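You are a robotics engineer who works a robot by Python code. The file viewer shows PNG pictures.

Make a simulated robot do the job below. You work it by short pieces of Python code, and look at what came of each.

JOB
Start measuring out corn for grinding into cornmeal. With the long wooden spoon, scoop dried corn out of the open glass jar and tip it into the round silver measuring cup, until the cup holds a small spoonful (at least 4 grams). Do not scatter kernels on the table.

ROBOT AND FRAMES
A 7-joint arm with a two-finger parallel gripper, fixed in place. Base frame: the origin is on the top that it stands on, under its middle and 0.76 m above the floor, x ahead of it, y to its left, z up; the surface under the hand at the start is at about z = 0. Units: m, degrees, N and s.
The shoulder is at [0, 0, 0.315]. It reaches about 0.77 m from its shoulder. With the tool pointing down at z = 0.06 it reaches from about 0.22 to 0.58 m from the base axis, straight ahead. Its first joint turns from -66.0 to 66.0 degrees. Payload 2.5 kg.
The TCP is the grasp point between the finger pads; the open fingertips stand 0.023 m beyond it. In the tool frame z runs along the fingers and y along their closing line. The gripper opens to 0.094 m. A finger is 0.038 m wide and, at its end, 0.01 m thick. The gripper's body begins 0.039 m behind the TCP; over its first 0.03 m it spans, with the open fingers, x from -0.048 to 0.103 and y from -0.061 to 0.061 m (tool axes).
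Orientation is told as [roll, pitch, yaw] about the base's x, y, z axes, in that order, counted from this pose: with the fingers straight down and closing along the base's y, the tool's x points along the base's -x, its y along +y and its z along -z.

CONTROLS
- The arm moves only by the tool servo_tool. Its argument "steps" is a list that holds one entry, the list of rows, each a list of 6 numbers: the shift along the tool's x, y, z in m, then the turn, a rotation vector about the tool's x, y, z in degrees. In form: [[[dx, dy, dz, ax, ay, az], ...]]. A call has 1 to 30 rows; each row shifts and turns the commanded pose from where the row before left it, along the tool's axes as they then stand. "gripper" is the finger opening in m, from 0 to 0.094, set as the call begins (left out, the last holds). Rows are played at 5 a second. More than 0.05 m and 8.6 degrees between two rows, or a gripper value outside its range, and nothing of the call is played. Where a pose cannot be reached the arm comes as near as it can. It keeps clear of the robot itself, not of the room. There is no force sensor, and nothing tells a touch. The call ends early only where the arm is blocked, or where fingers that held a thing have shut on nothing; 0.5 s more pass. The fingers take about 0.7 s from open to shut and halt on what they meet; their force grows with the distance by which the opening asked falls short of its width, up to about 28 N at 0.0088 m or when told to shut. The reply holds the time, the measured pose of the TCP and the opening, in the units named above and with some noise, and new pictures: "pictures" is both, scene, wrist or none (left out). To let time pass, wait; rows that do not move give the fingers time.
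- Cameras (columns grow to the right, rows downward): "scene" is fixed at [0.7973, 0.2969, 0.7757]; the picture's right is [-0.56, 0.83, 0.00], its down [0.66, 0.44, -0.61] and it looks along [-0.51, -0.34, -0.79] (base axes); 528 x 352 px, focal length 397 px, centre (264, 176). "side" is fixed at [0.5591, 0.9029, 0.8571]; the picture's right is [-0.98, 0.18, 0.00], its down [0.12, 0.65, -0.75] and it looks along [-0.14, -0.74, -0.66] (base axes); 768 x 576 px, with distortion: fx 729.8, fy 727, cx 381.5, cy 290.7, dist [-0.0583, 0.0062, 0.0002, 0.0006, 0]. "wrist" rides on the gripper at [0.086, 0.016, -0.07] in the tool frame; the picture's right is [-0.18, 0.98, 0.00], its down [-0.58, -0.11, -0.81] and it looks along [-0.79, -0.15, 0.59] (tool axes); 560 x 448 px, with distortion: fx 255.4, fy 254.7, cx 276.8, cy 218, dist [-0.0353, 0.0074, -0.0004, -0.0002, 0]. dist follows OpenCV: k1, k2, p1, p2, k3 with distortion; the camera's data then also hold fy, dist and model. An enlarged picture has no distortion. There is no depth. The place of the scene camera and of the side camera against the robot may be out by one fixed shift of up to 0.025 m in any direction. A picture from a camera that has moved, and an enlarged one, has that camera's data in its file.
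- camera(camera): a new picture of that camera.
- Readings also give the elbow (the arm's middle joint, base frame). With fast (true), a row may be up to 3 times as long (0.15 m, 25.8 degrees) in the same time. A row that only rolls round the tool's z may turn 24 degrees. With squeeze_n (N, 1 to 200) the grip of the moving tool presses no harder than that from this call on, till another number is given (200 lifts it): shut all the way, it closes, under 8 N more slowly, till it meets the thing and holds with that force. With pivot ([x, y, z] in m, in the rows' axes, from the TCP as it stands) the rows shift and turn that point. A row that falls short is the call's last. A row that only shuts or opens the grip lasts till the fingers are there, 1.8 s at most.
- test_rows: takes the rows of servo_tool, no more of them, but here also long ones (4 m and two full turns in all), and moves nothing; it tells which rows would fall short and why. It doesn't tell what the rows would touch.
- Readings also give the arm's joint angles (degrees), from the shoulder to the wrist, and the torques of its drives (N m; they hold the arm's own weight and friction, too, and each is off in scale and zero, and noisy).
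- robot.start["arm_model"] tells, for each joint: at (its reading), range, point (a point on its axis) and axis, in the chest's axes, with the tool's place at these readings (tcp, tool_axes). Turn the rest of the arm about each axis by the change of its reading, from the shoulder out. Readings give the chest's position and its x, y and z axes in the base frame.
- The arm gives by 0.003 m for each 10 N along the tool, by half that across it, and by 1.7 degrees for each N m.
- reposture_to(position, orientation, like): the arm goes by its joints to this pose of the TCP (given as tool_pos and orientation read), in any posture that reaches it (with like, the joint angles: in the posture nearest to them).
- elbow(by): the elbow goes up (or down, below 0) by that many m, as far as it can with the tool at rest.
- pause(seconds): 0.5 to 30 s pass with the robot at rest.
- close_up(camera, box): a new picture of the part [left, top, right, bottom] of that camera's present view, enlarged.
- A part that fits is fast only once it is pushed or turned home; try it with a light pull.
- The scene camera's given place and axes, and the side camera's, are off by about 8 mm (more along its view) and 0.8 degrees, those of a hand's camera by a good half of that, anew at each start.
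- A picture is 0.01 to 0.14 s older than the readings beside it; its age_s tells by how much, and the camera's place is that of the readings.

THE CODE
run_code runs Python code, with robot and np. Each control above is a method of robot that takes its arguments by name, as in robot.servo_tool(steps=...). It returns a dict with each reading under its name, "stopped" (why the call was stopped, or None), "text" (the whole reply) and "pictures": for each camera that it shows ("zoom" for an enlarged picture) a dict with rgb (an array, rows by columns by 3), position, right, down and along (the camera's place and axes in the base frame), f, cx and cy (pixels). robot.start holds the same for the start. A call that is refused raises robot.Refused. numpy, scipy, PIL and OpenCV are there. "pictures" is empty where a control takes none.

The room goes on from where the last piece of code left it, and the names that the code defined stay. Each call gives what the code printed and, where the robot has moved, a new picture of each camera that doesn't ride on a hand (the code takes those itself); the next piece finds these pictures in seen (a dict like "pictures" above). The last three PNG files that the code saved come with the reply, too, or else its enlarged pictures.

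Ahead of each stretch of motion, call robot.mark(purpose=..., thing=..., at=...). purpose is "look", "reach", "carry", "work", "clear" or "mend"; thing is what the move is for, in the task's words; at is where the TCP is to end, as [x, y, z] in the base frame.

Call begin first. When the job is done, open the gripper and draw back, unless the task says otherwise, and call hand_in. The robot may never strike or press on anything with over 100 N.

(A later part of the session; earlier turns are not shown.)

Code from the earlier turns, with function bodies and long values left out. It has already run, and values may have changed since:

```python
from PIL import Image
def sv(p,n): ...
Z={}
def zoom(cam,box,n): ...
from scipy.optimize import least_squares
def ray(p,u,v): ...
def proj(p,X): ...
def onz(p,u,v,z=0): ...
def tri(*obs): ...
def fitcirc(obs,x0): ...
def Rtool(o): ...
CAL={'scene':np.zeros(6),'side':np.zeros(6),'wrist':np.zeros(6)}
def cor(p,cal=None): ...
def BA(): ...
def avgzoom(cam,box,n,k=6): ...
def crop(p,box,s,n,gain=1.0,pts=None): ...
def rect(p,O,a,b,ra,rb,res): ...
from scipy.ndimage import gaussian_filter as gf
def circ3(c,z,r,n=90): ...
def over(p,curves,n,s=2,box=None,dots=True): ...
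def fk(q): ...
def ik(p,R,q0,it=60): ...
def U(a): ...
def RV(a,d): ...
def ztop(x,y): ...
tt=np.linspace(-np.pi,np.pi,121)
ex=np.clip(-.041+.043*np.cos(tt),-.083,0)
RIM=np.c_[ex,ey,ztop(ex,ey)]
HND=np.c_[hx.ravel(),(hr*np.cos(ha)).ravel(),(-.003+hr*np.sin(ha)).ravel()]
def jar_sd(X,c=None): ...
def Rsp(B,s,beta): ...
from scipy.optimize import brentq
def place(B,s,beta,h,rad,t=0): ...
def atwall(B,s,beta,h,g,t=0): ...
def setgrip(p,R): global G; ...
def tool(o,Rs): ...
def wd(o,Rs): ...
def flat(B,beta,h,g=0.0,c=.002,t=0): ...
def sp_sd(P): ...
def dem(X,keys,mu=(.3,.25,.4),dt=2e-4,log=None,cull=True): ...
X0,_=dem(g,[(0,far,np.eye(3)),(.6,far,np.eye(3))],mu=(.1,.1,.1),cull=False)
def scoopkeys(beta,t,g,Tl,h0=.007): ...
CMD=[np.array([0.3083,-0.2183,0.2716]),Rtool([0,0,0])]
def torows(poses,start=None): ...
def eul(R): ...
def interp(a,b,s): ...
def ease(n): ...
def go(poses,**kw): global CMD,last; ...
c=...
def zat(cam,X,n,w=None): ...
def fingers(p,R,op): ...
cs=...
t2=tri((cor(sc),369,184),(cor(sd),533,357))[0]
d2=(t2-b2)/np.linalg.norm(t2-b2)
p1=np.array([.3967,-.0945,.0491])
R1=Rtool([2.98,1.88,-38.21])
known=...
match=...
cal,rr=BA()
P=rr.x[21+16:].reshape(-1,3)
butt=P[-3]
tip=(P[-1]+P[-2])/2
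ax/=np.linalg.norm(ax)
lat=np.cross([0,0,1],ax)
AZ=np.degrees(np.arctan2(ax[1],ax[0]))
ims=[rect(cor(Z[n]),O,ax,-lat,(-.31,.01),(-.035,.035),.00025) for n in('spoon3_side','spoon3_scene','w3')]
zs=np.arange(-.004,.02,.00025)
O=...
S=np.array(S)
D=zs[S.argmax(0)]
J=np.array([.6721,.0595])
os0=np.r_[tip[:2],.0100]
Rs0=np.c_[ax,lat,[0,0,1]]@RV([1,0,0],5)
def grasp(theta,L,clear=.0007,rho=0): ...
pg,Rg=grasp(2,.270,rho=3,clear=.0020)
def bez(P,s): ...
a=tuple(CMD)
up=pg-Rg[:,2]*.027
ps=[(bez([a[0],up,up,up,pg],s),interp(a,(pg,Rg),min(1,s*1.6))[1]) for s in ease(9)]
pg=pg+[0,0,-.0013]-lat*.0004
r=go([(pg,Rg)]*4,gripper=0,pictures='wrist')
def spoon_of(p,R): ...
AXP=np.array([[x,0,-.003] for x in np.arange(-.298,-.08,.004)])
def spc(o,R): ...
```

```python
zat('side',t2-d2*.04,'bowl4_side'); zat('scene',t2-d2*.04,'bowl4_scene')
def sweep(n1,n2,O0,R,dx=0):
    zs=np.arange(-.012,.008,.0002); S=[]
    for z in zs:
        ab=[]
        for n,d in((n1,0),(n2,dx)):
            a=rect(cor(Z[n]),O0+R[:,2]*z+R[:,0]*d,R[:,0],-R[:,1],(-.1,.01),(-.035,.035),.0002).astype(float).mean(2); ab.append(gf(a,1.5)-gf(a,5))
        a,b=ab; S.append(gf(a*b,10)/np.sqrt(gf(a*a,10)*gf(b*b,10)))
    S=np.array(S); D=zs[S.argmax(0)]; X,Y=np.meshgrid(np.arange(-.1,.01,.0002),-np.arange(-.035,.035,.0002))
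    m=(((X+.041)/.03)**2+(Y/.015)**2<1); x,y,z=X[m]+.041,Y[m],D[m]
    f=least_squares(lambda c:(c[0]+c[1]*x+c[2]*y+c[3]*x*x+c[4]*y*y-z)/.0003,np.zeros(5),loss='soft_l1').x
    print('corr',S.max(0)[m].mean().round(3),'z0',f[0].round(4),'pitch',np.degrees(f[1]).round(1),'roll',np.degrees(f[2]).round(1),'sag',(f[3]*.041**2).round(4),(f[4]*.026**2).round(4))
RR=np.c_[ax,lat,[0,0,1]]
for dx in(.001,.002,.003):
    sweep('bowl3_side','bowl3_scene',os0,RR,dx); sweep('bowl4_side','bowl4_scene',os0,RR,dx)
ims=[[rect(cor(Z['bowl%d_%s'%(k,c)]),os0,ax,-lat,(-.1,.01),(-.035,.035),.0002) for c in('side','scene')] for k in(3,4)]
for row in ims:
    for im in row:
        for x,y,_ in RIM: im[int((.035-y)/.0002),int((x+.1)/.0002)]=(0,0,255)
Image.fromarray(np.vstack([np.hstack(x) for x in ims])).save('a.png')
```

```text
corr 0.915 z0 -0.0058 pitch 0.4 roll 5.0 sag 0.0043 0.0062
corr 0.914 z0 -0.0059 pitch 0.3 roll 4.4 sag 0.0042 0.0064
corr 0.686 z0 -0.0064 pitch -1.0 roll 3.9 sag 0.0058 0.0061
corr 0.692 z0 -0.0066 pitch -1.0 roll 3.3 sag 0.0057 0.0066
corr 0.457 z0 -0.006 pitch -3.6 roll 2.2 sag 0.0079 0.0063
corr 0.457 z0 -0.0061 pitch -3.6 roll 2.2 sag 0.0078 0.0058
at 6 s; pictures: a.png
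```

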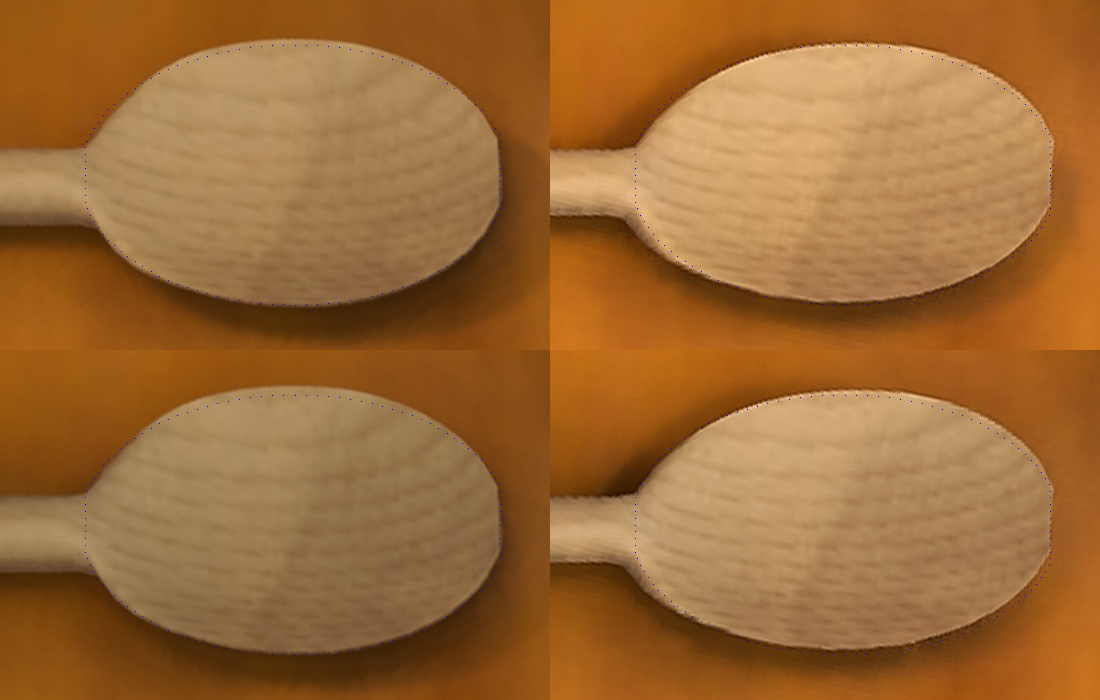

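```python
def ztop(x,y): return -0.0046+0.0046*((x+.041)/.041)**2+0.0063*(y/.026)**2
ey=.0254*np.sin(tt); RIM=np.c_[ex,ey,ztop(ex,ey)]
UND=np.vstack([np.c_[-.041+(ex+.041)*k,ey*k,ztop(-.041+(ex+.041)*k,ey*k)-(.0046-.002*k**2)] for k in(1,.85,.65,.4,.15)])
ALL=np.vstack([RIM,UND,HND]); FRONT=ALL[ALL[:,0]>-.055]; BACK=ALL[ALL[:,0]<=-.055]
os0=np.r_[tip[:2],.0092]+lat*.0006; Rs0=RR@RV([1,0,0],4.5); setgrip(pg,Rg); G0=G; print(G)
from scipy.optimize import minimize
def clr(o,R): return jar_sd(ALL@R.T+o).min()
def entry(x):
    E=place(x[0],x[1],x[2],.145,x[3]/1e3,x[4]/1e3); M=place(x[5],x[6],x[7],.07,x[8]/1e3,x[9]/1e3); D=place(x[10],x[11],x[12],.010,.008,x[13]/1e3); return E,M,D
def cost(x):
    E,M,D=entry(x); P=[interp(E,M,s) for s in np.linspace(0,1,7)]+[interp(M,D,s) for s in np.linspace(.25,1,4)]
    c=np.array([clr(*p) for p in P])*1e3; d=np.array([wd(*p) for p in P])*1e3
    return np.sum(np.exp(-(c-6)/2))+np.sum(np.maximum(d-589,0)**2)+.02*np.sum((x[0:3]-x[5:8])**2)+.02*np.sum((x[10:13]-x[5:8])**2)+.02*(x[10]-108)**2+.02*(x[13]+2)**2+.01*(x[8]-8)**2+.005*(x[3]-x[8])**2
rs=minimize(cost,[110,78,12,10,-3,110,78,12,10,-3,110,80,11,-2],method='L-BFGS-B',options=dict(eps=1e-2,maxiter=80)); xe=rs.x; print(np.round(xe,1))
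E,M,D=entry(xe); P=[interp(E,M,s) for s in np.linspace(0,1,7)]+[interp(M,D,s) for s in np.linspace(.25,1,4)]
print(np.round([clr(*p)*1e3 for p in P],1),np.round([wd(*p) for p in P],3))
# carry path
a=(os0,Rs0); N=20; ps=[]
for s in ease(N):
    k=np.clip((s-.04)/.9,0,1); k=k*k*(3-2*k)*.5+.5*k
    R=interp(a,E,k)[1]; o=a[0]+(E[0]-a[0])*k; o[2]=bez([a[0][2],.17,.15,.19,E[0][2]],s); ps.append((o,R))
tp=[tool(*x) for x in ps]; rows=np.array(torows(tp)); q=np.array(r['joint angles'])
for (o,R),(p,Rt),row in zip(ps,tp,rows):
    q,e=ik(p,Rt,q); print(o,p,np.round(q),round(e,4),round(wd(o,R),3),np.linalg.norm(row[:3]).round(3),np.linalg.norm(row[3:]).round(1))
print(robot.test_rows(steps=[rows.tolist()])['text'])
```

```text
(array([ 0.27  , -0.0008,  0.0245]), array([[ 0.9994,  0.0046,  0.0346],
       [ 0.    , -0.9914,  0.1305],
       [ 0.0349, -0.1304, -0.9908]]))
[111.1  83.3  10.9   8.3  -0.  110.1  83.3  10.4   7.3  -5.  109.3  83.8   9.9  -2.7]
[27.8 20.6 15.4 12.3 10.5 10.5 10.6 11.7 14.7 15.4 12.2] [0.589 0.588 0.588 0.588 0.588 0.588 0.588 0.588 0.588 0.588 0.589]
[0.1884 0.1796 0.0131] [ 0.3835 -0.008   0.0282] [  1.  53.  -2. 107.  15.  19.  28.] 0.0 0.399 0.004 0.0
[0.1884 0.1796 0.0243] [ 0.3835 -0.008   0.0394] [  1.  51.  -2. 108.  15.  21.  28.] 0.0 0.396 0.011 0.0
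[0.1925 0.1786 0.0412] [ 0.3867 -0.0096  0.0597] [  0.  48.  -3. 109.  14.  23.  29.] 0.0 0.393 0.021 0.8
[0.206  0.1755 0.0615] [ 0.3972 -0.0144  0.0912] [ -3.  43.  -6. 109.  13.  26.  31.] 0.0 0.393 0.034 2.5
[0.2264 0.1708 0.083 ] [ 0.4124 -0.0209  0.1294] [ -6.  39. -11. 108.  11.  29.  35.] 0.0 0.398 0.042 3.8
[0.2548 0.1643 0.1034] [ 0.4323 -0.0285  0.1729] [-11.  35. -16. 105.   7.  33.  39.] 0.0 0.409 0.048 5.2
[0.2914 0.1558 0.1214] [ 0.4561 -0.0357  0.2198] [-17.  32. -23. 101.   3.  37.  46.] 0.0 0.425 0.053 6.7
[0.3353 0.1457 0.1362] [ 0.482  -0.0407  0.2676] [-23.  31. -29.  95.  -3.  40.  53.] 0.0 0.447 0.055 8.1
[0.3848 0.1342 0.1476] [ 0.5081 -0.0414  0.3133] [-28.  32. -35.  88.  -9.  43.  60.] 0.0 0.47 0.053 9.1
[0.4372 0.1221 0.156 ] [ 0.5329 -0.037   0.3535] [-33.  35. -41.  81. -15.  45.  68.] 0.0 0.492 0.047 9.6
[0.4893 0.1101 0.1616] [ 0.5553 -0.0276  0.3856] [-37.  40. -46.  73. -19.  48.  75.] 0.0 0.514 0.04 9.6
[0.5381 0.0988 0.165 ] [ 0.5751 -0.015   0.4082] [-39.  46. -51.  66. -22.  51.  81.] 0.0 0.533 0.033 9.0
[0.581  0.0889 0.1662] [ 0.5921 -0.0013  0.4215] [-39.  52. -54.  58. -25.  54.  86.] 0.0 0.551 0.026 7.9
[0.6162 0.0808 0.1653] [0.6062 0.0115 0.4272] [-38.  57. -56.  51. -26.  58.  90.] 0.0 0.566 0.02 6.5
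[0.643  0.0746 0.1628] [0.6171 0.022  0.4274] [-36.  62. -58.  44. -27.  61.  93.] 0.0 0.578 0.015 4.9
[0.6619 0.0703 0.1589] [0.625  0.0297 0.4244] [-34.  66. -59.  37. -27.  64.  95.] 0.0 0.586 0.011 3.5
[0.6725 0.0678 0.1544] [0.6295 0.0341 0.4199] [-33.  69. -59.  33. -28.  67.  96.] 0.0 0.591 0.008 2.0
[0.6725 0.0678 0.1503] [0.6295 0.0341 0.4158] [-33.  69. -60.  34. -28.  66.  96.] 0.0 0.59 0.004 0.0
[0.6725 0.0678 0.1474] [0.6295 0.0341 0.4129] [-34.  69. -60.  35. -28.  66.  97.] 0.0 0.589 0.003 0.0
[0.6725 0.0678 0.1463] [0.6295 0.0341 0.4118] [-34.  69. -60.  35. -28.  66.  97.] 0.0 0.589 0.001 0.0
every row is in reach
at 6 s; pictures: scene, side
```

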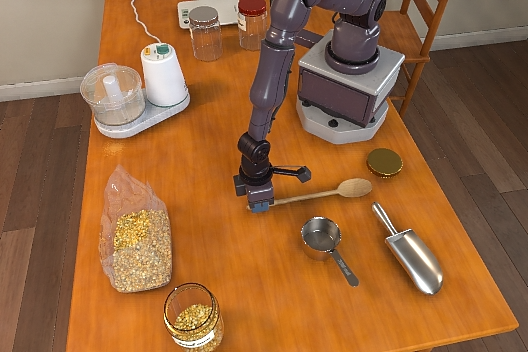

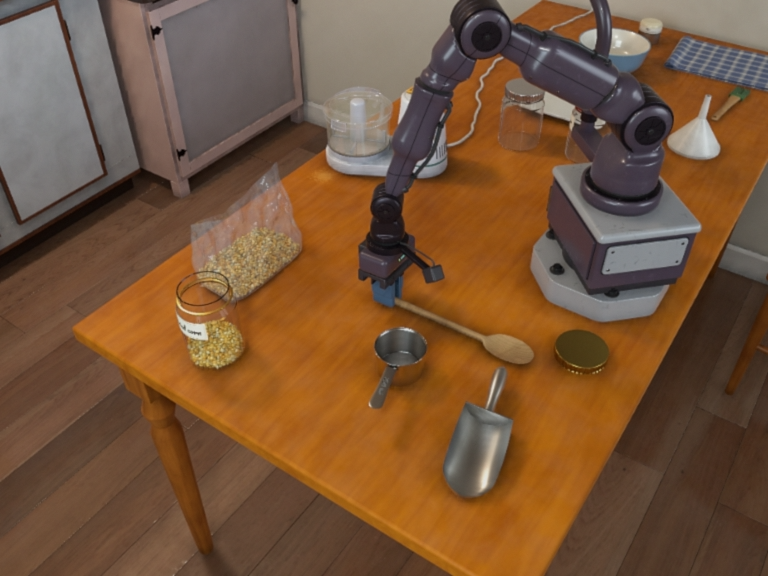

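```python
ps=[]
for s in ease(26)[:-1]:
    s=s/ease(26)[-2]
    k=np.clip((s-.04)/.92,0,1); k=k*k*(3-2*k)*.5+.5*k
    R=interp(a,E,k)[1]; o=a[0]+(E[0]-a[0])*k; o[2]=bez([a[0][2],.18,.15,.195,E[0][2]],s); ps.append((o,R))
tp=[tool(*x) for x in ps]
robot.mark(purpose='carry',thing='long wooden spoon to the open glass jar',at=[float(v) for v in tp[-1][0]])
r=go(tp,pictures='wrist'); Z['w6']=dict(r['pictures']['wrist'],cam='wrist')
def now(r=None):
    r=r or last; p,R=fk(r['joint angles']); return interp((p,R),(np.array(r['tool_pos']),Rtool(r['orientation'])),.5)
print(fk(r['joint angles'])[0],spoon_of(*now())[0],E[0])
c=E[0]+[0,0,.01]
cs=spc(*E)+[circ3(J,.1329,.0381)]
over(zat('side',c,'e_side'),cs,'a.png',2,[130,20,640,540]); over(zat('scene',c,'e_scene'),cs,'b.png',3,[80,0,450,352]); crop(Z['w6'],[130,0,410,280],3,'c.png')
```

```text
t 11.4 stopped None pos [0.6291, 0.0342, 0.4104] ori [57.0, -76.4, -118.6] err mm [-0.4  0.1 -1.4] deg [0.05 0.29 0.24] open 0.0112
  q [-33.7, 68.4, -58.3, 35.4, -29.2, 65.5, 97.1] tq [-0.07, -12.4, -3.84, -4.46, -1.1, -0.29, 0.12]
["joints allow a turn about the tool's z of: [80.0, -270.0]"]
Traceback (most recent call last):
  File "code28", line 12, in <module>
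    print(fk(r['joint angles'])[0],spoon_of(*now())[0],E[0])
                                             ~~~^^
  File "code28", line 11, in now
    r=r or last; p,R=fk(r['joint angles']); return interp((p,R),(np.array(r['tool_pos']),Rtool(r['orientation'])),.5)
                 ^^^
ValueError: too many values to unpack (expected 2)
at 11 s; pictures: scene, side
```

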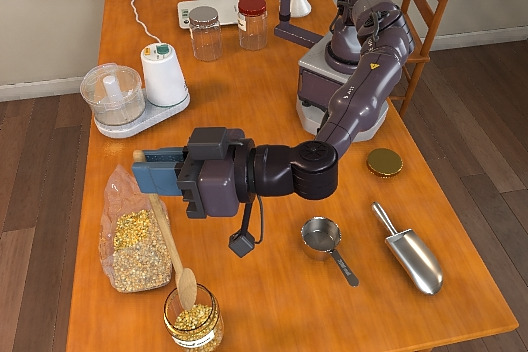

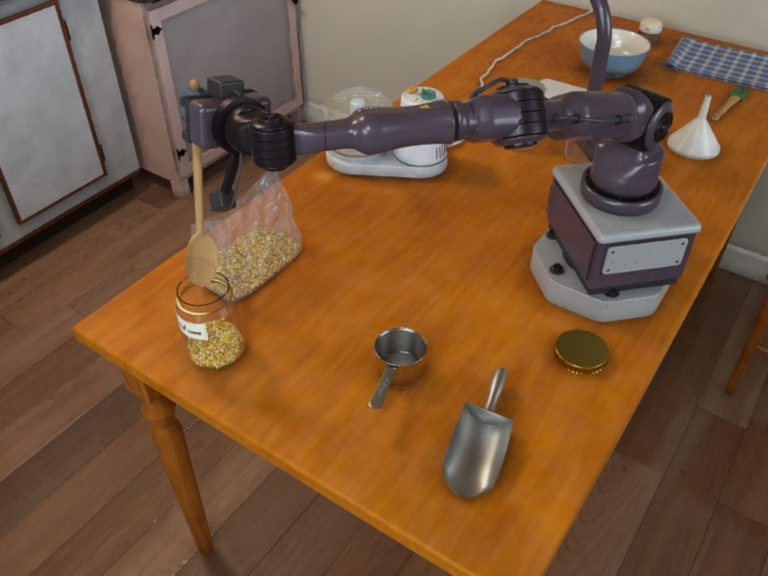

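```python
def now(r=None):
    r=r or last; p,R=fk(r['joint angles'])[:2]; return interp((p,R),(np.array(r['tool_pos']),Rtool(r['orientation'])),.5)
print(fk(r['joint angles'])[0],spoon_of(*now())[0],E[0])
c=E[0]+[0,0,.01]
cs=spc(*spoon_of(*now()))+[circ3(J,.1329,.0381)]
over(zat('side',c,'e_side'),cs,'a.png',2,[130,20,640,540]); over(zat('scene',c,'e_scene'),cs,'b.png',3,[80,0,450,352]); crop(Z['w6'],[130,0,410,280],3,'c.png')
```

```text
[0.629  0.0333 0.412 ] [0.6708 0.0678 0.1455] [0.6725 0.0678 0.1463]
at 11 s; pictures: a.png, b.png, c.png
```

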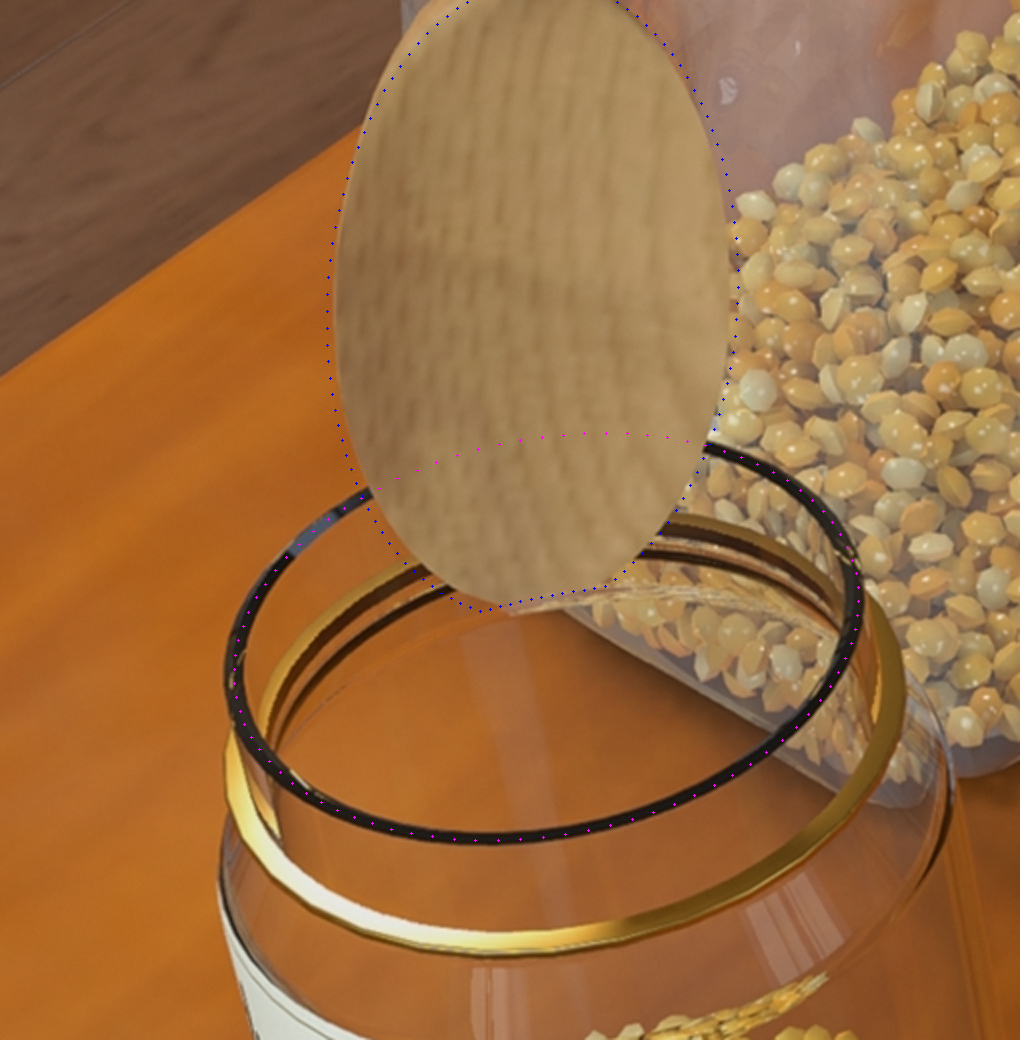

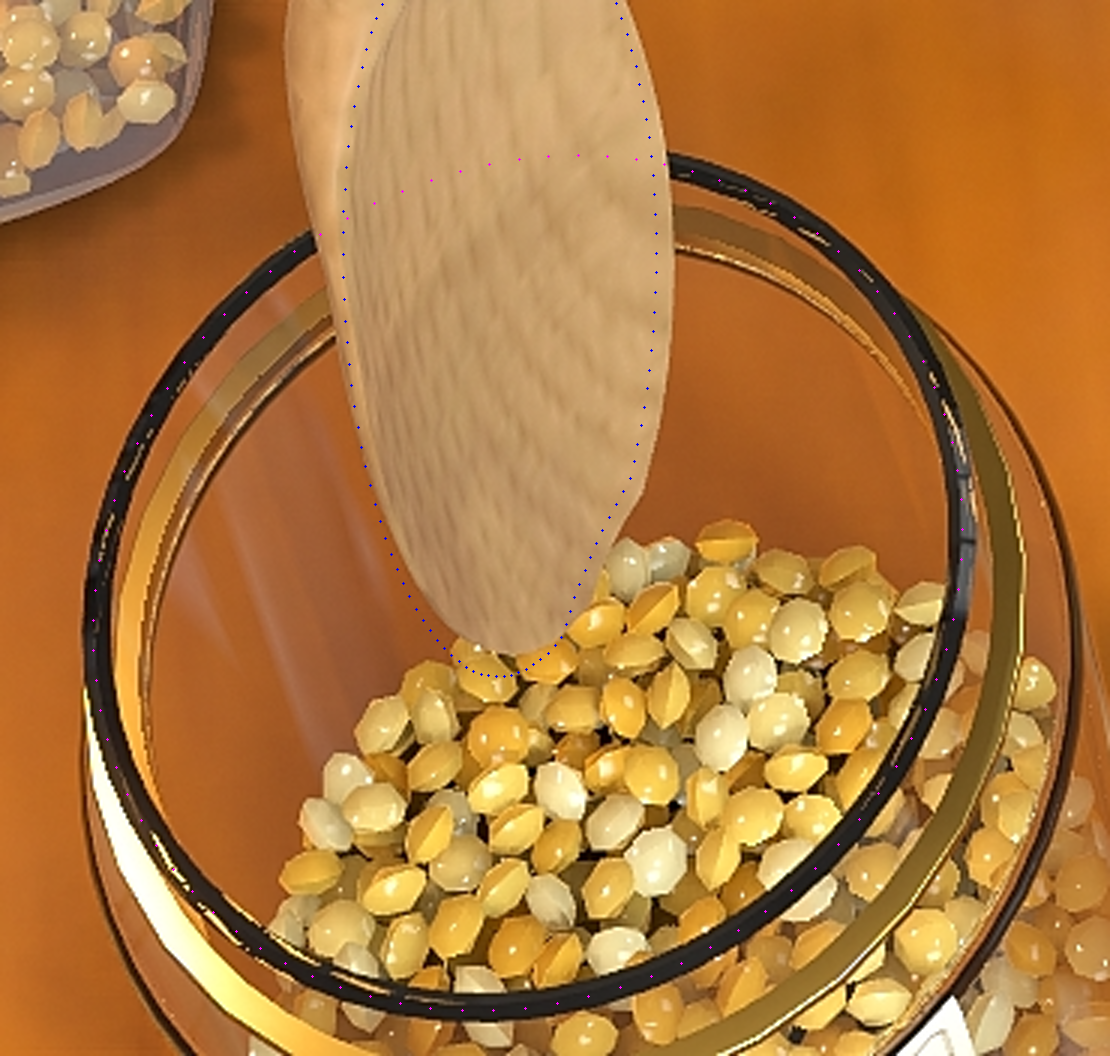

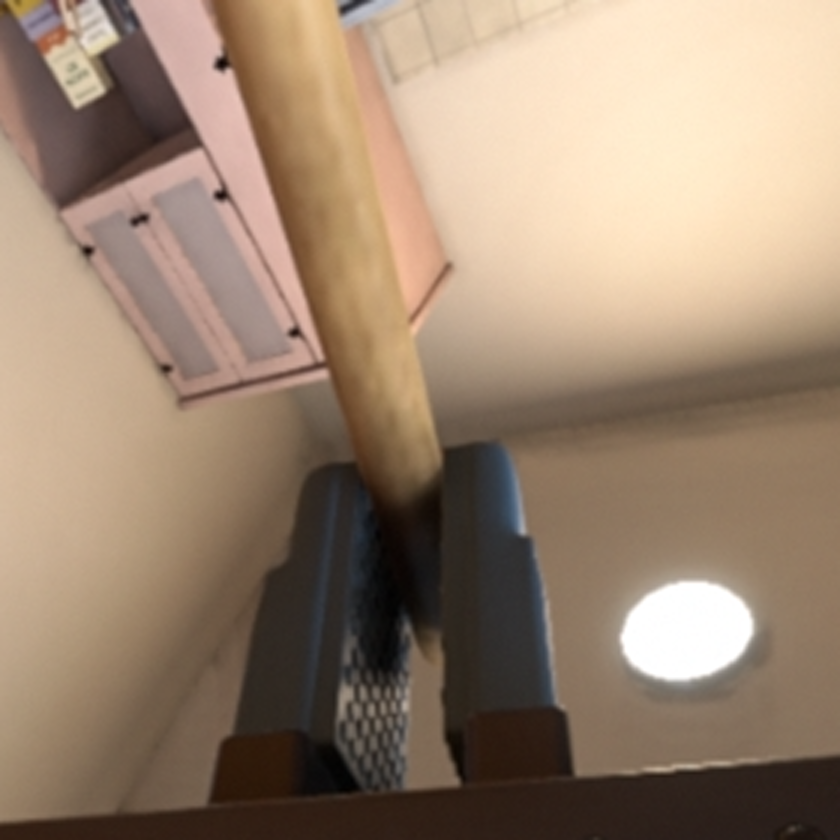

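```python
sa=lambda u,v:(u/2+130-.25,v/2+20-.25); sb=lambda u,v:(u/3+80-.33,v/3-.33)
qs,qc=cor(Z['e_side']),cor(Z['e_scene'])
c1=tri((qs,*sa(478,604)),(qc,*sb(563,633))); c2=tri((qs,*sa(603,582)),(qc,*sb(642,492))); print(c1,c2); tipm=(c1[0]+c2[0])/2
print('tip meas',tipm,'vs now',tipm-spoon_of(*now())[0],'vs cmd',tipm-E[0])
def fitrz(obs,x0):
    f=least_squares(lambda x:[np.hypot(*(onz(p,u,v,x[1])[:2]-J))-x[0] for p,pts in obs for u,v in pts],x0); return f.x,np.abs(f.fun).max()
print('gold outer',fitrz([(qs,[sa(*p) for p in[(500,957),(350,922),(250,835),(650,936),(800,862),(907,680),(680,513),(800,545)]]),(qc,[sb(*p) for p in[(700,205),(1025,560),(125,600),(200,390)]])],[.04,.115]))
print('gold inner',fitrz([(qs,[sa(*p) for p in[(500,932),(350,895),(650,912),(800,838),(680,533),(800,565)]]),(qc,[sb(*p) for p in[(700,237),(143,600),(1000,560)]])],[.04,.115]))
print('black inner',fitrz([(qs,[sa(*p) for p in[(680,555),(780,580),(400,610),(320,675)]]),(qc,[sb(*p) for p in[(700,252),(800,292),(290,360),(200,465),(150,620)]])],[.04,.115]))
print('black outer',fitrz([(qs,[sa(*p) for p in[(950,790),(930,870),(220,880)]]),(qc,[sb(*p) for p in[(1075,650),(1040,470),(970,360),(90,800),(150,960),(1030,860)]])],[.044,.105]))
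crop(Z['jar_w0'],[250,190,410,400],5,'a.png',1.8)
crop(Z['e_side'],[520,280,660,520],4,'b.png',1.8)
```

```text
(array([0.6779, 0.0714, 0.1486]), [6.282879933830959e-05, 6.28287993384856e-05]) (array([0.6637, 0.0679, 0.1464]), [0.0005092919427912519, 0.0005092919427913104])
tip meas [0.6708 0.0696 0.1475] vs now [-0.0001  0.0018  0.002 ] vs cmd [-0.0018  0.0018  0.0012]
gold outer (array([0.0414, 0.1168]), np.float64(0.0019694955630578867))
gold inner (array([0.0382, 0.1173]), np.float64(0.0018683266038997046))
black inner (array([0.0384, 0.1126]), np.float64(0.0007532990620878754))
black outer (array([0.0451, 0.1008]), np.float64(0.0017113999741003236))
at 11 s; pictures: a.png, b.png
```

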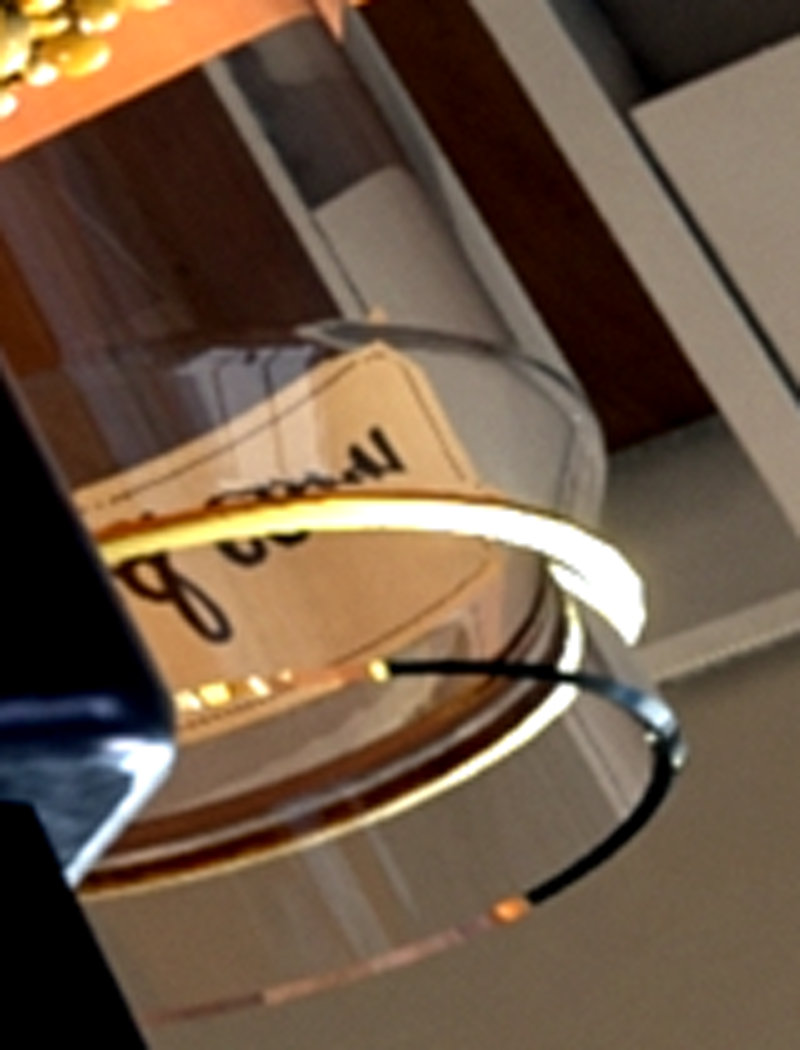

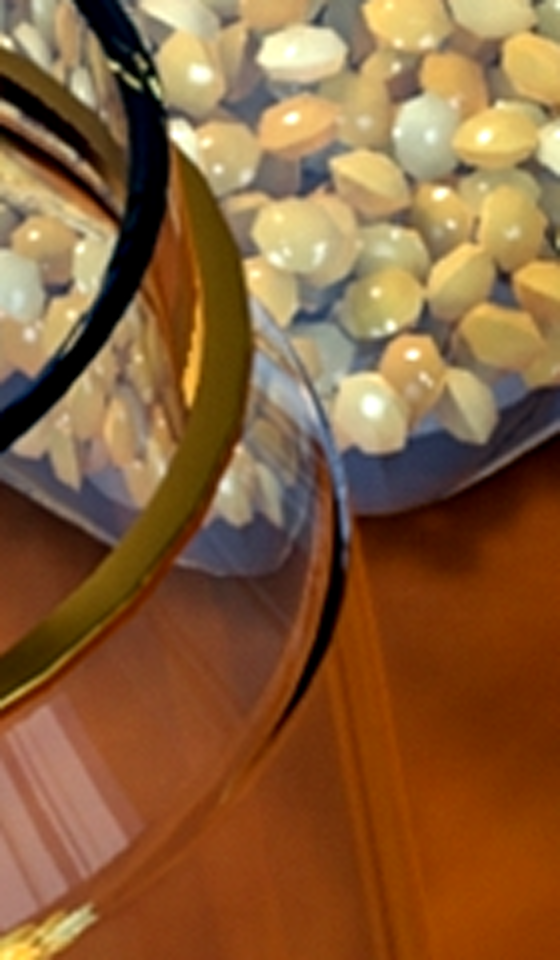

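```python
from scipy.interpolate import PchipInterpolator as PC
G=(G0[0]+CMD[1].T@np.array([-.001,.0018,.0015]),G0[1]); print(G[0])
PROF=np.array([[.0427,-.05],[.0427,.100],[.0400,.1065],[.0372,.112],[.037,.114],[.037,.1329],[.06,.1329]])
def smin(B,beta,h,rad,t,c):
    f=lambda s:jar_sd((lambda o,R:BACK@R.T+o)(*place(B,s,beta,h,rad,t))).min()-c
    s0=max(0,np.degrees(np.arctan2(.1329-h,rad+.037))-1)
    while f(s0+1)<0:
        s0+=1
        if s0>88: return np.nan
    return brentq(f,s0,s0+1,xtol=.02) if f(s0)<0 else s0
#      time  B  beta  h    rad    t     c
KD=[(0,109,10.3,.030,.004,-.003,.011),(.4,109,10.3,.015,.009,-.003,.009),(.8,108.5,10.5,.010,.018,-.002,.007),(1.2,107.5,11,.010,.028,-.002,.005),
    (1.6,106,11.7,.014,.0365,-.002,.004),(2.0,103.5,13,.023,.0405,-.002,.0035),(2.4,100,14.3,.038,.0412,-.0025,.0035),
    (2.8,96,15.6,.056,.0413,-.0035,.0035),(3.2,92.5,16.6,.074,.0415,-.004,.0035),(3.6,90,17,.090,.0415,-.004,.0035),(4.0,88.5,17,.101,.0395,-.004,.0035),
    (4.4,87.5,17,.111,.0358,-.004,.0035),(4.8,86.5,17,.123,.0355,-.004,.004),(5.2,86,17,.135,.0355,-.004,.007)]
def table(KD):
    K=np.array([(T,B,smin(B,be,h,rad,t,c),be,h,rad,t) for T,B,be,h,rad,t,c in KD]); return K
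K=table(KD); print(K)
F=PC(K[:,0],K[:,1:]); TS=np.arange(0,5.21,.2); SP=[place(*F(t)) for t in TS]
print(np.round([jar_sd(FRONT@R.T+o).min()*1e3 for o,R in SP],1)); print(np.round([jar_sd(BACK@R.T+o).min()*1e3 for o,R in SP],1)); print(np.round([wd(*p) for p in SP],3)); print(tool(*SP[-1])[0])
for mu in((.1,.12,.2),(.3,.25,.4)):
    print(dem(X0,[(t,*p) for t,p in zip(TS,SP)],mu=mu,cull=2.0)[1][6::2])
```

```text
[ 0.2688 -0.0006  0.0223]
[[  0.     109.      81.6735  10.3      0.03     0.004   -0.003 ]
 [  0.4    109.      80.3481  10.3      0.015    0.009   -0.003 ]
 [  0.8    108.5     76.8298  10.5      0.01     0.018   -0.002 ]
 [  1.2    107.5     72.0983  11.       0.01     0.028   -0.002 ]
 [  1.6    106.      68.0474  11.7      0.014    0.0365  -0.002 ]
 [  2.     103.5     65.1083  13.       0.023    0.0405  -0.002 ]
 [  2.4    100.      61.0853  14.3      0.038    0.0412  -0.0025]
 [  2.8     96.      54.8897  15.6      0.056    0.0413  -0.0035]
 [  3.2     92.5     47.1628  16.6      0.074    0.0415  -0.004 ]
 [  3.6     90.      38.9832  17.       0.09     0.0415  -0.004 ]
 [  4.      88.5     33.1037  17.       0.101    0.0395  -0.004 ]
 [  4.4     87.5     26.7023  17.       0.111    0.0358  -0.004 ]
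 [  4.8     86.5     16.5711  17.       0.123    0.0355  -0.004 ]
 [  5.2     86.       9.5077  17.       0.135    0.0355  -0.004 ]]
[14.9 15.2 15.4 14.5 13.2 11.9 10.2  7.8  4.8  2.6  1.4  1.   0.8  0.7  0.7  0.7  0.8  1.1  1.2  1.8  1.7  1.6  1.3  1.4  1.5  1.5  1.9]
[11.   9.7  9.   8.1  7.   6.2  5.   4.3  4.   3.7  3.5  3.3  3.5  3.5  3.5  3.5  3.5  3.3  3.5  3.7  3.5  3.6  3.5  3.7  4.   5.2  7. ]
[0.589 0.589 0.589 0.589 0.589 0.589 0.589 0.59  0.59  0.59  0.589 0.589 0.59  0.59  0.59  0.589 0.587 0.585 0.584 0.583 0.582 0.581 0.581 0.58  0.579 0.58  0.58 ]
[ 0.5864 -0.1534  0.19  ]
[(11, 119), (15, 87), (24, 75), (39, 75), (57, 72), (75, 69), (90, 61), (101, 53), (111, 51), (123, 47), (134, 47)]
[(11, 124), (15, 96), (24, 84), (39, 84), (57, 82), (75, 78), (90, 76), (101, 76), (111, 72), (123, 71), (134, 70)]
at 11 s; pictures: none, as the robot has not moved
```

```python
KD=[(0,109,10.3,.030,.003,-.003,.011),(.4,109,10.3,.014,.008,-.003,.009),(.8,108.5,10.5,.009,.018,-.002,.007),(1.2,107.5,11,.009,.028,-.002,.005),
    (1.6,106.5,11.4,.010,.037,-.002,.004),(2.0,105,12.2,.016,.0403,-.002,.0035),(2.4,101.5,13.9,.033,.0412,-.0025,.0035),
    (2.8,96.5,15.5,.054,.0413,-.0035,.0035)]+KD[8:]
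K=table(KD)
K=np.vstack([[-1.6,*xe[0:3],.145,xe[3]/1e3,xe[4]/1e3],[-1.4,*xe[0:3],.139,xe[3]/1e3,xe[4]/1e3-.0003],[-.55,*xe[5:8],.07,.005,xe[9]/1e3],K])
F=PC(K[:,0],K[:,1:])
def seg(t0,t1): return [place(*F(t)) for t in np.arange(t0+.2,t1+.01,.2)]
SP=seg(-1.6,5.2)
print(np.round([clr(*p)*1e3 for p in SP],1)); print(np.round([wd(*p) for p in SP],3))
TS=np.arange(0,5.21,.2); print(dem(X0,[(t,*place(*F(t))) for t in TS],mu=(.1,.12,.2),cull=2.0)[1][6::2])
tp=[tool(*p) for p in seg(-1.6,1.2)]
txt=robot.test_rows(steps=[torows([tool(*p) for p in SP[:30]])])['text']; print(txt)
def look(n,sp=None):
    sp=sp or spoon_of(*CMD); cs=spc(*sp)+[circ3(J,.1329,.0381)]
    over(zat('side',np.r_[J,.075],n+'_side',150),cs,'a.png',2,[150,0,620,576]); over(zat('scene',np.r_[J,.08],n+'_scene',110),cs,'b.png',3,[90,0,450,352])
if txt=='every row is in reach':
    robot.mark(purpose='work',thing='scoop dried corn out of the open glass jar',at=[float(v) for v in tool(*SP[-1])[0]])
    r=go(tp); look('d')
```

```text
[24.  18.1 12.7 10.8 10.3 11.3 12.4 11.   9.3  9.   8.1  7.   6.1  5.   4.5  4.   2.5  1.5  1.   0.7  0.7  0.7  0.7  0.8  1.1  1.2  1.8  1.7  1.6  1.3  1.4  1.5  1.5  1.9]
[0.588 0.588 0.588 0.588 0.589 0.589 0.589 0.589 0.589 0.589 0.589 0.589 0.589 0.589 0.59  0.59  0.59  0.59  0.589 0.589 0.59  0.59  0.589 0.587 0.585 0.584 0.583 0.582 0.581 0.581 0.58  0.579 0.58
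 0.58 ]
[(10, 128), (11, 107), (17, 98), (34, 98), (55, 93), (75, 85), (90, 75), (101, 69), (111, 65), (123, 59), (134, 57)]
every row is in reach
t 14.8 stopped None pos [0.6399, 0.0066, 0.2668] ori [35.6, -67.9, -102.0] err mm [0.5 0.2 1. ] deg [-0.22 -0.03  0.07] open 0.0113
  q [-28.2, 79.0, -52.0, 33.7, -23.2, 64.5, 106.3] tq [-0.77, -13.28, -3.12, -4.81, -0.79, -0.11, 0.03]
["joints allow a turn about the tool's z of: [70.0, -280.0]"]
at 17 s; pictures: scene, side, a.png, b.png
```

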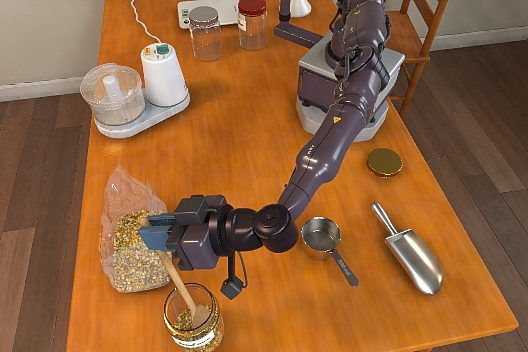

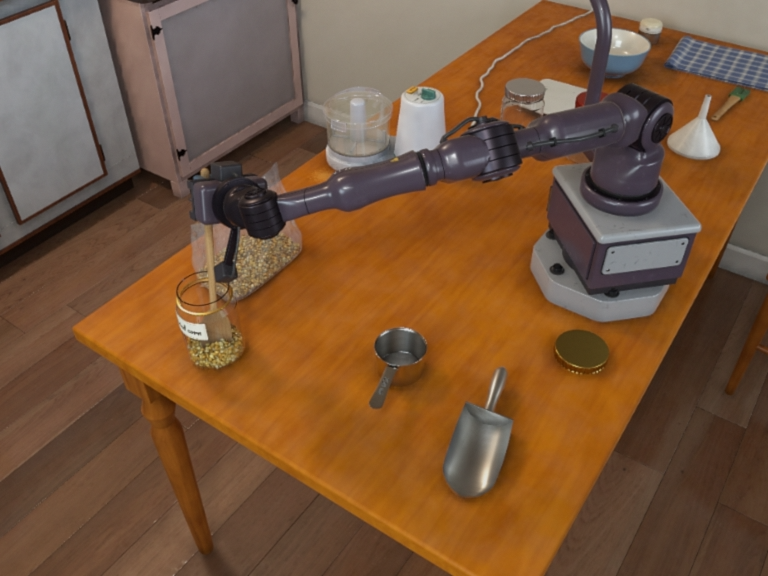

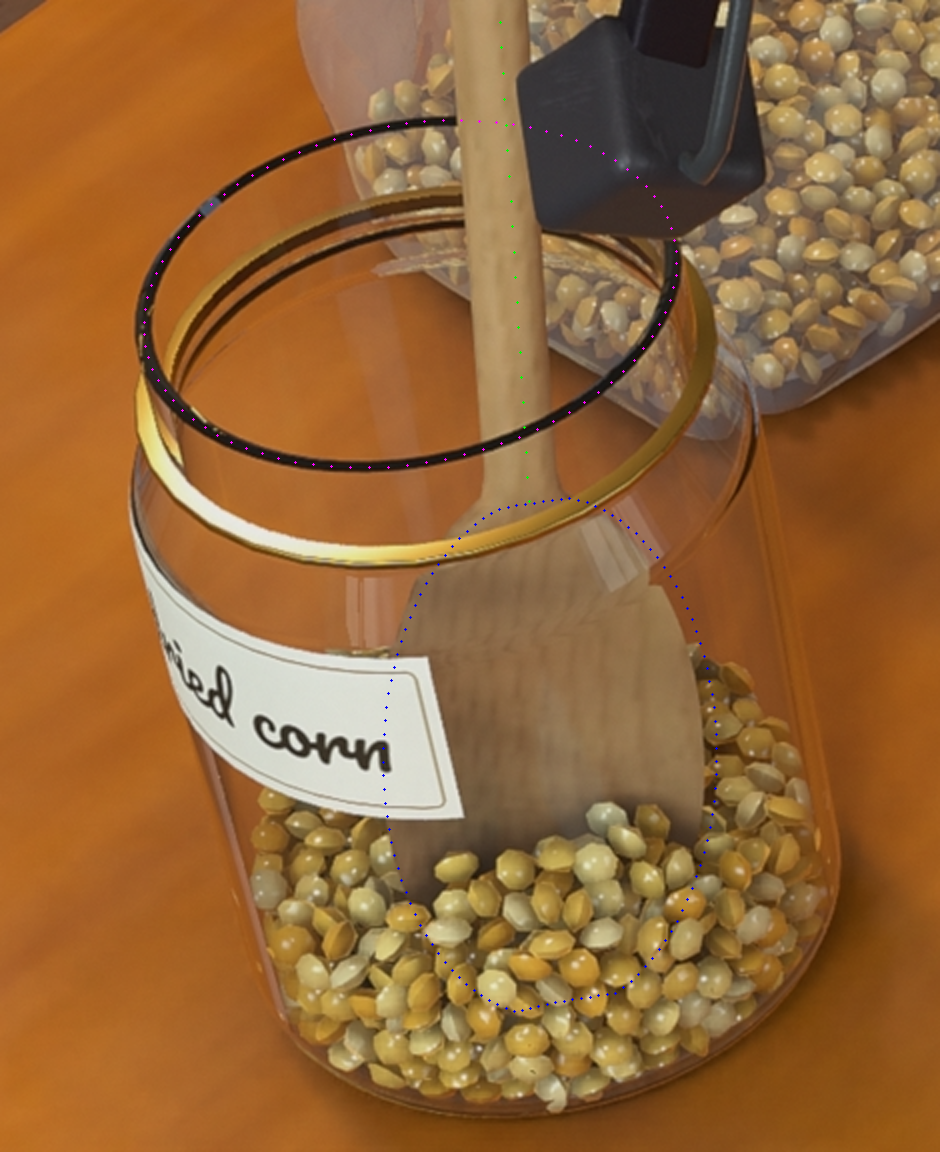

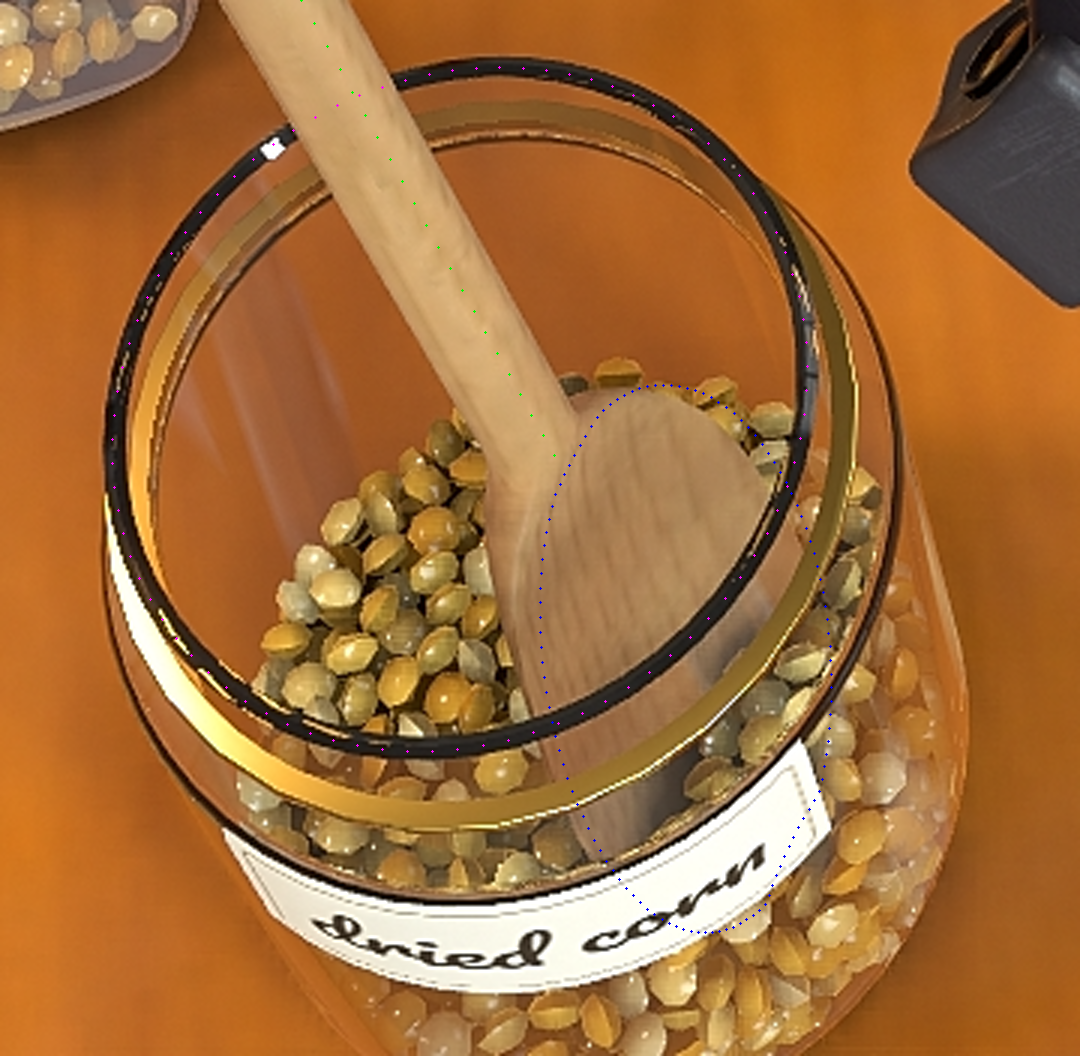

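```python
r=go([tool(*p) for p in seg(1.2,2.8)],pictures='wrist'); Z['w7']=dict(r['pictures']['wrist'],cam='wrist'); look('d2'); crop(Z['w7'],[130,0,410,280],3,'c.png')
```

```text
t 24.1 stopped None pos [0.6177, -0.0422, 0.2772] ori [27.2, -50.7, -108.2] err mm [-0.9  1.2  0.7] deg [ 0.26  0.19 -0.41] open 0.0112
  q [-21.2, 72.0, -45.1, 34.1, -13.5, 71.3, 106.2] tq [-0.61, -12.75, -3.06, -5.44, -0.8, -0.27, 0.09]
["joints allow a turn about the tool's z of: [70.0, -290.0]"]
at 25 s; pictures: scene, side, a.png, b.png, c.png
```

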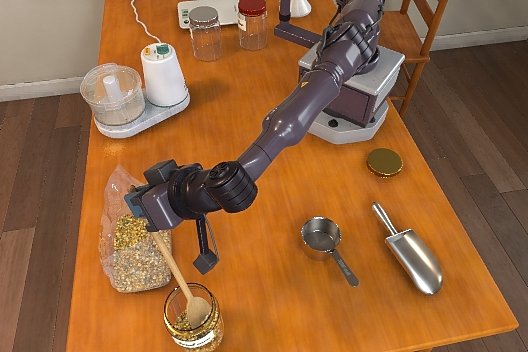

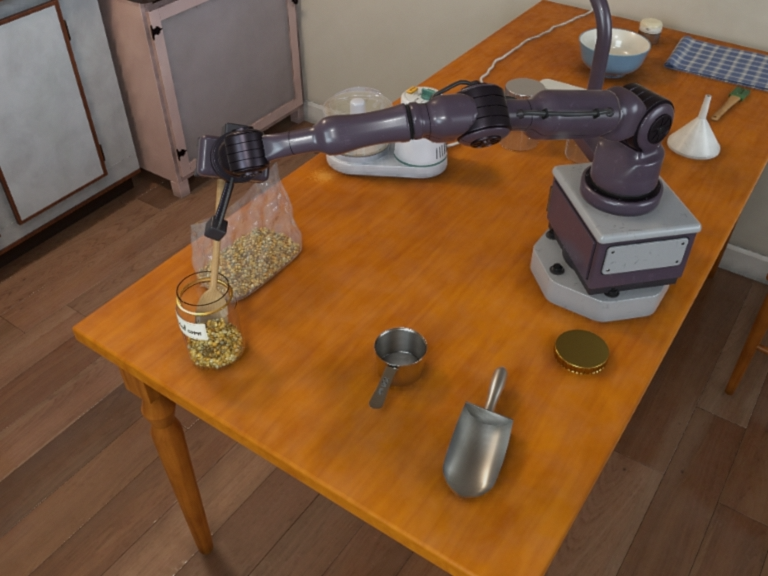

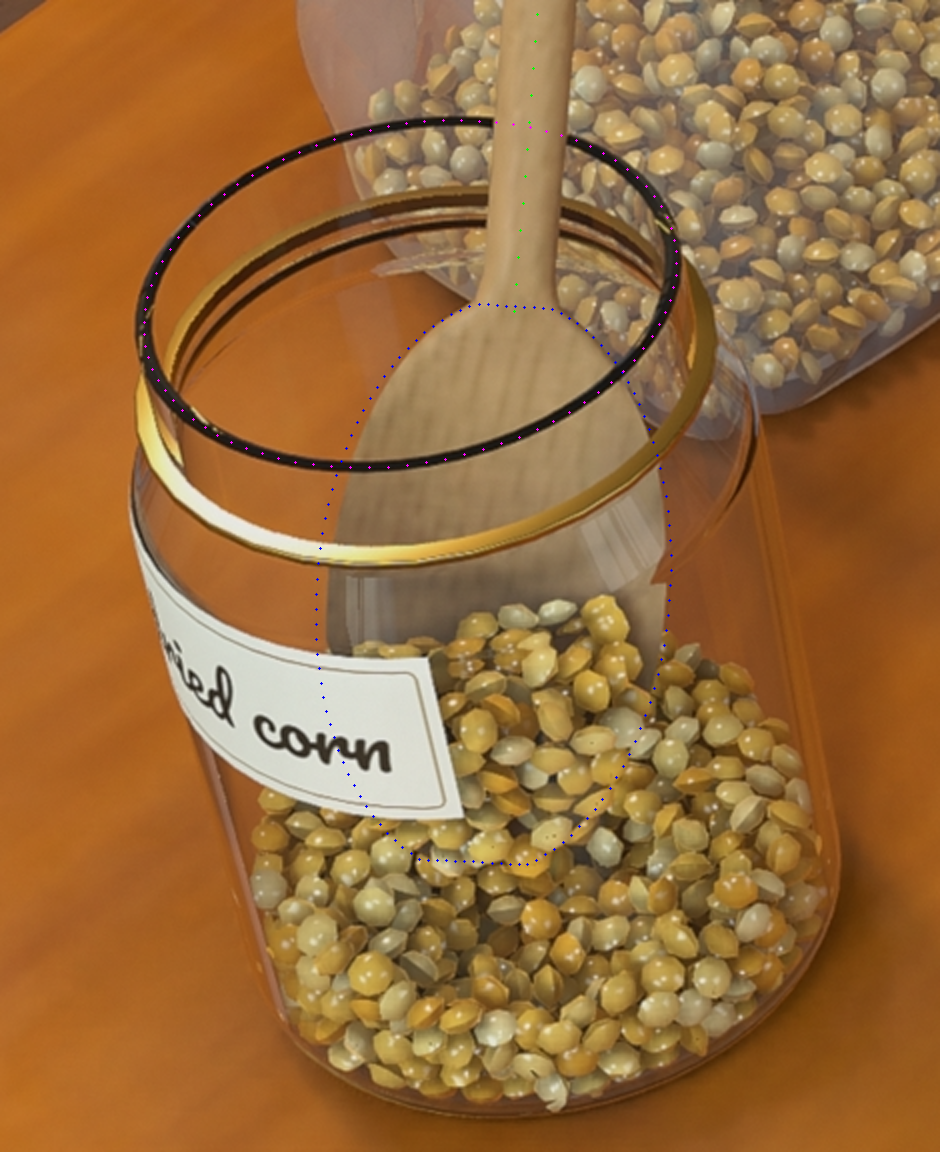

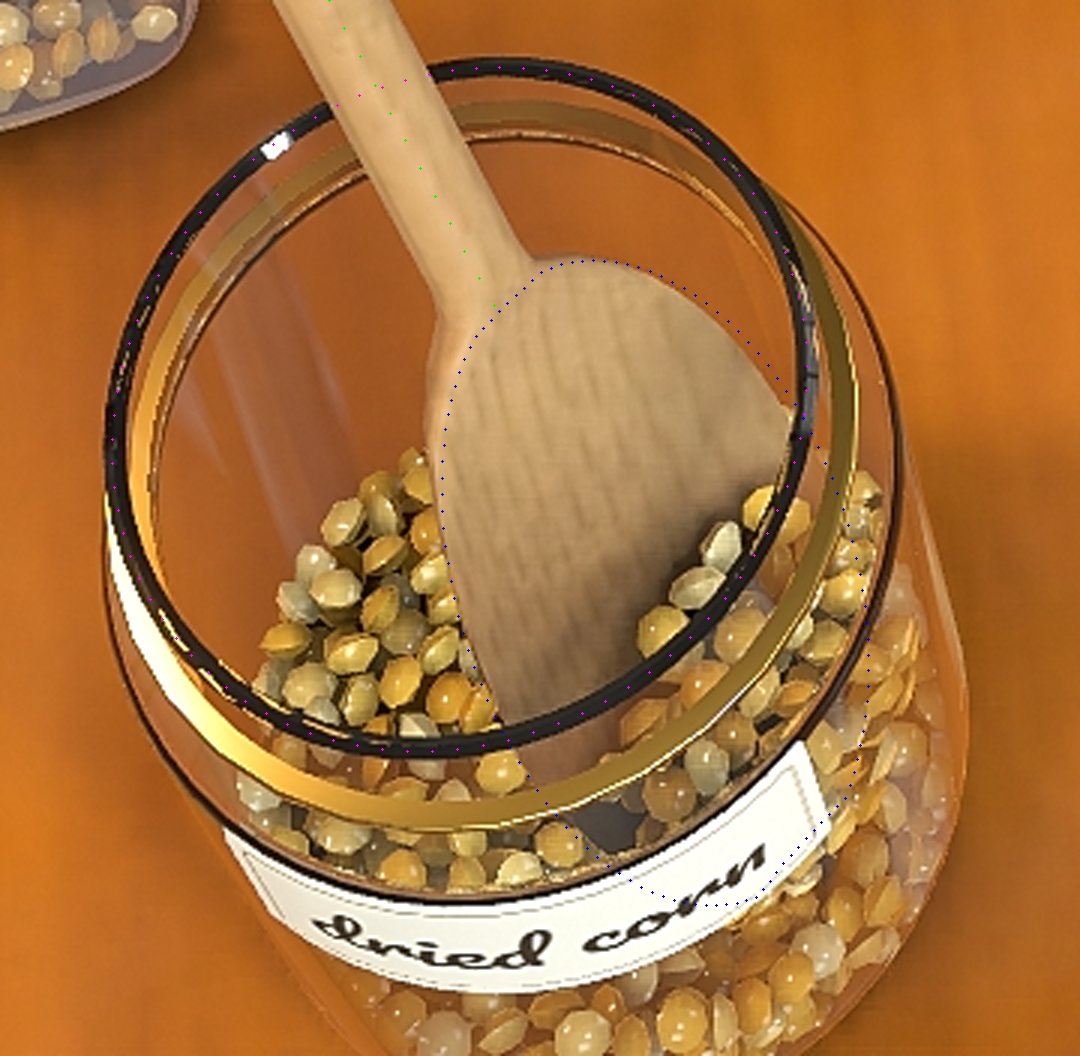

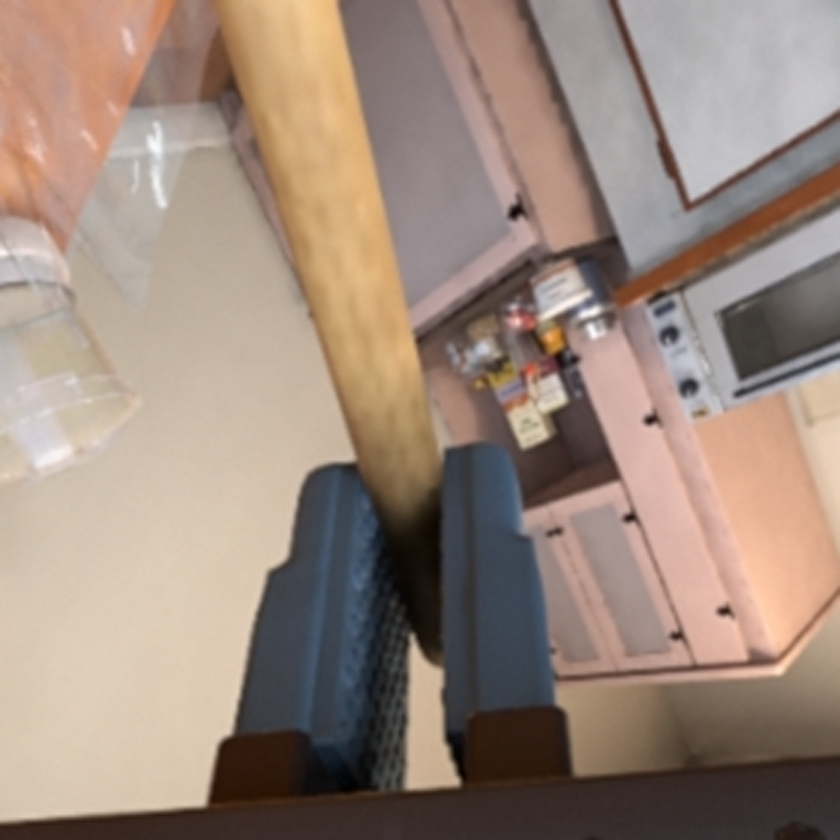

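```python
r=go([tool(*p) for p in seg(2.8,4.4)]); look('d3')
```

```text
t 26.7 stopped None pos [0.593, -0.1282, 0.2399] ori [15.7, -23.7, -110.6] err mm [-0.2 -0.5  1.3] deg [-0.19 -0.01  0.23] open 0.0112
  q [-6.0, 64.5, -32.0, 41.5, 2.6, 67.1, 100.2] tq [-0.93, -12.31, -2.24, -5.11, -0.41, -0.42, 0.12]
["joints allow a turn about the tool's z of: [80.0, -290.0]"]
at 27 s; pictures: scene, side, a.png, b.png
```

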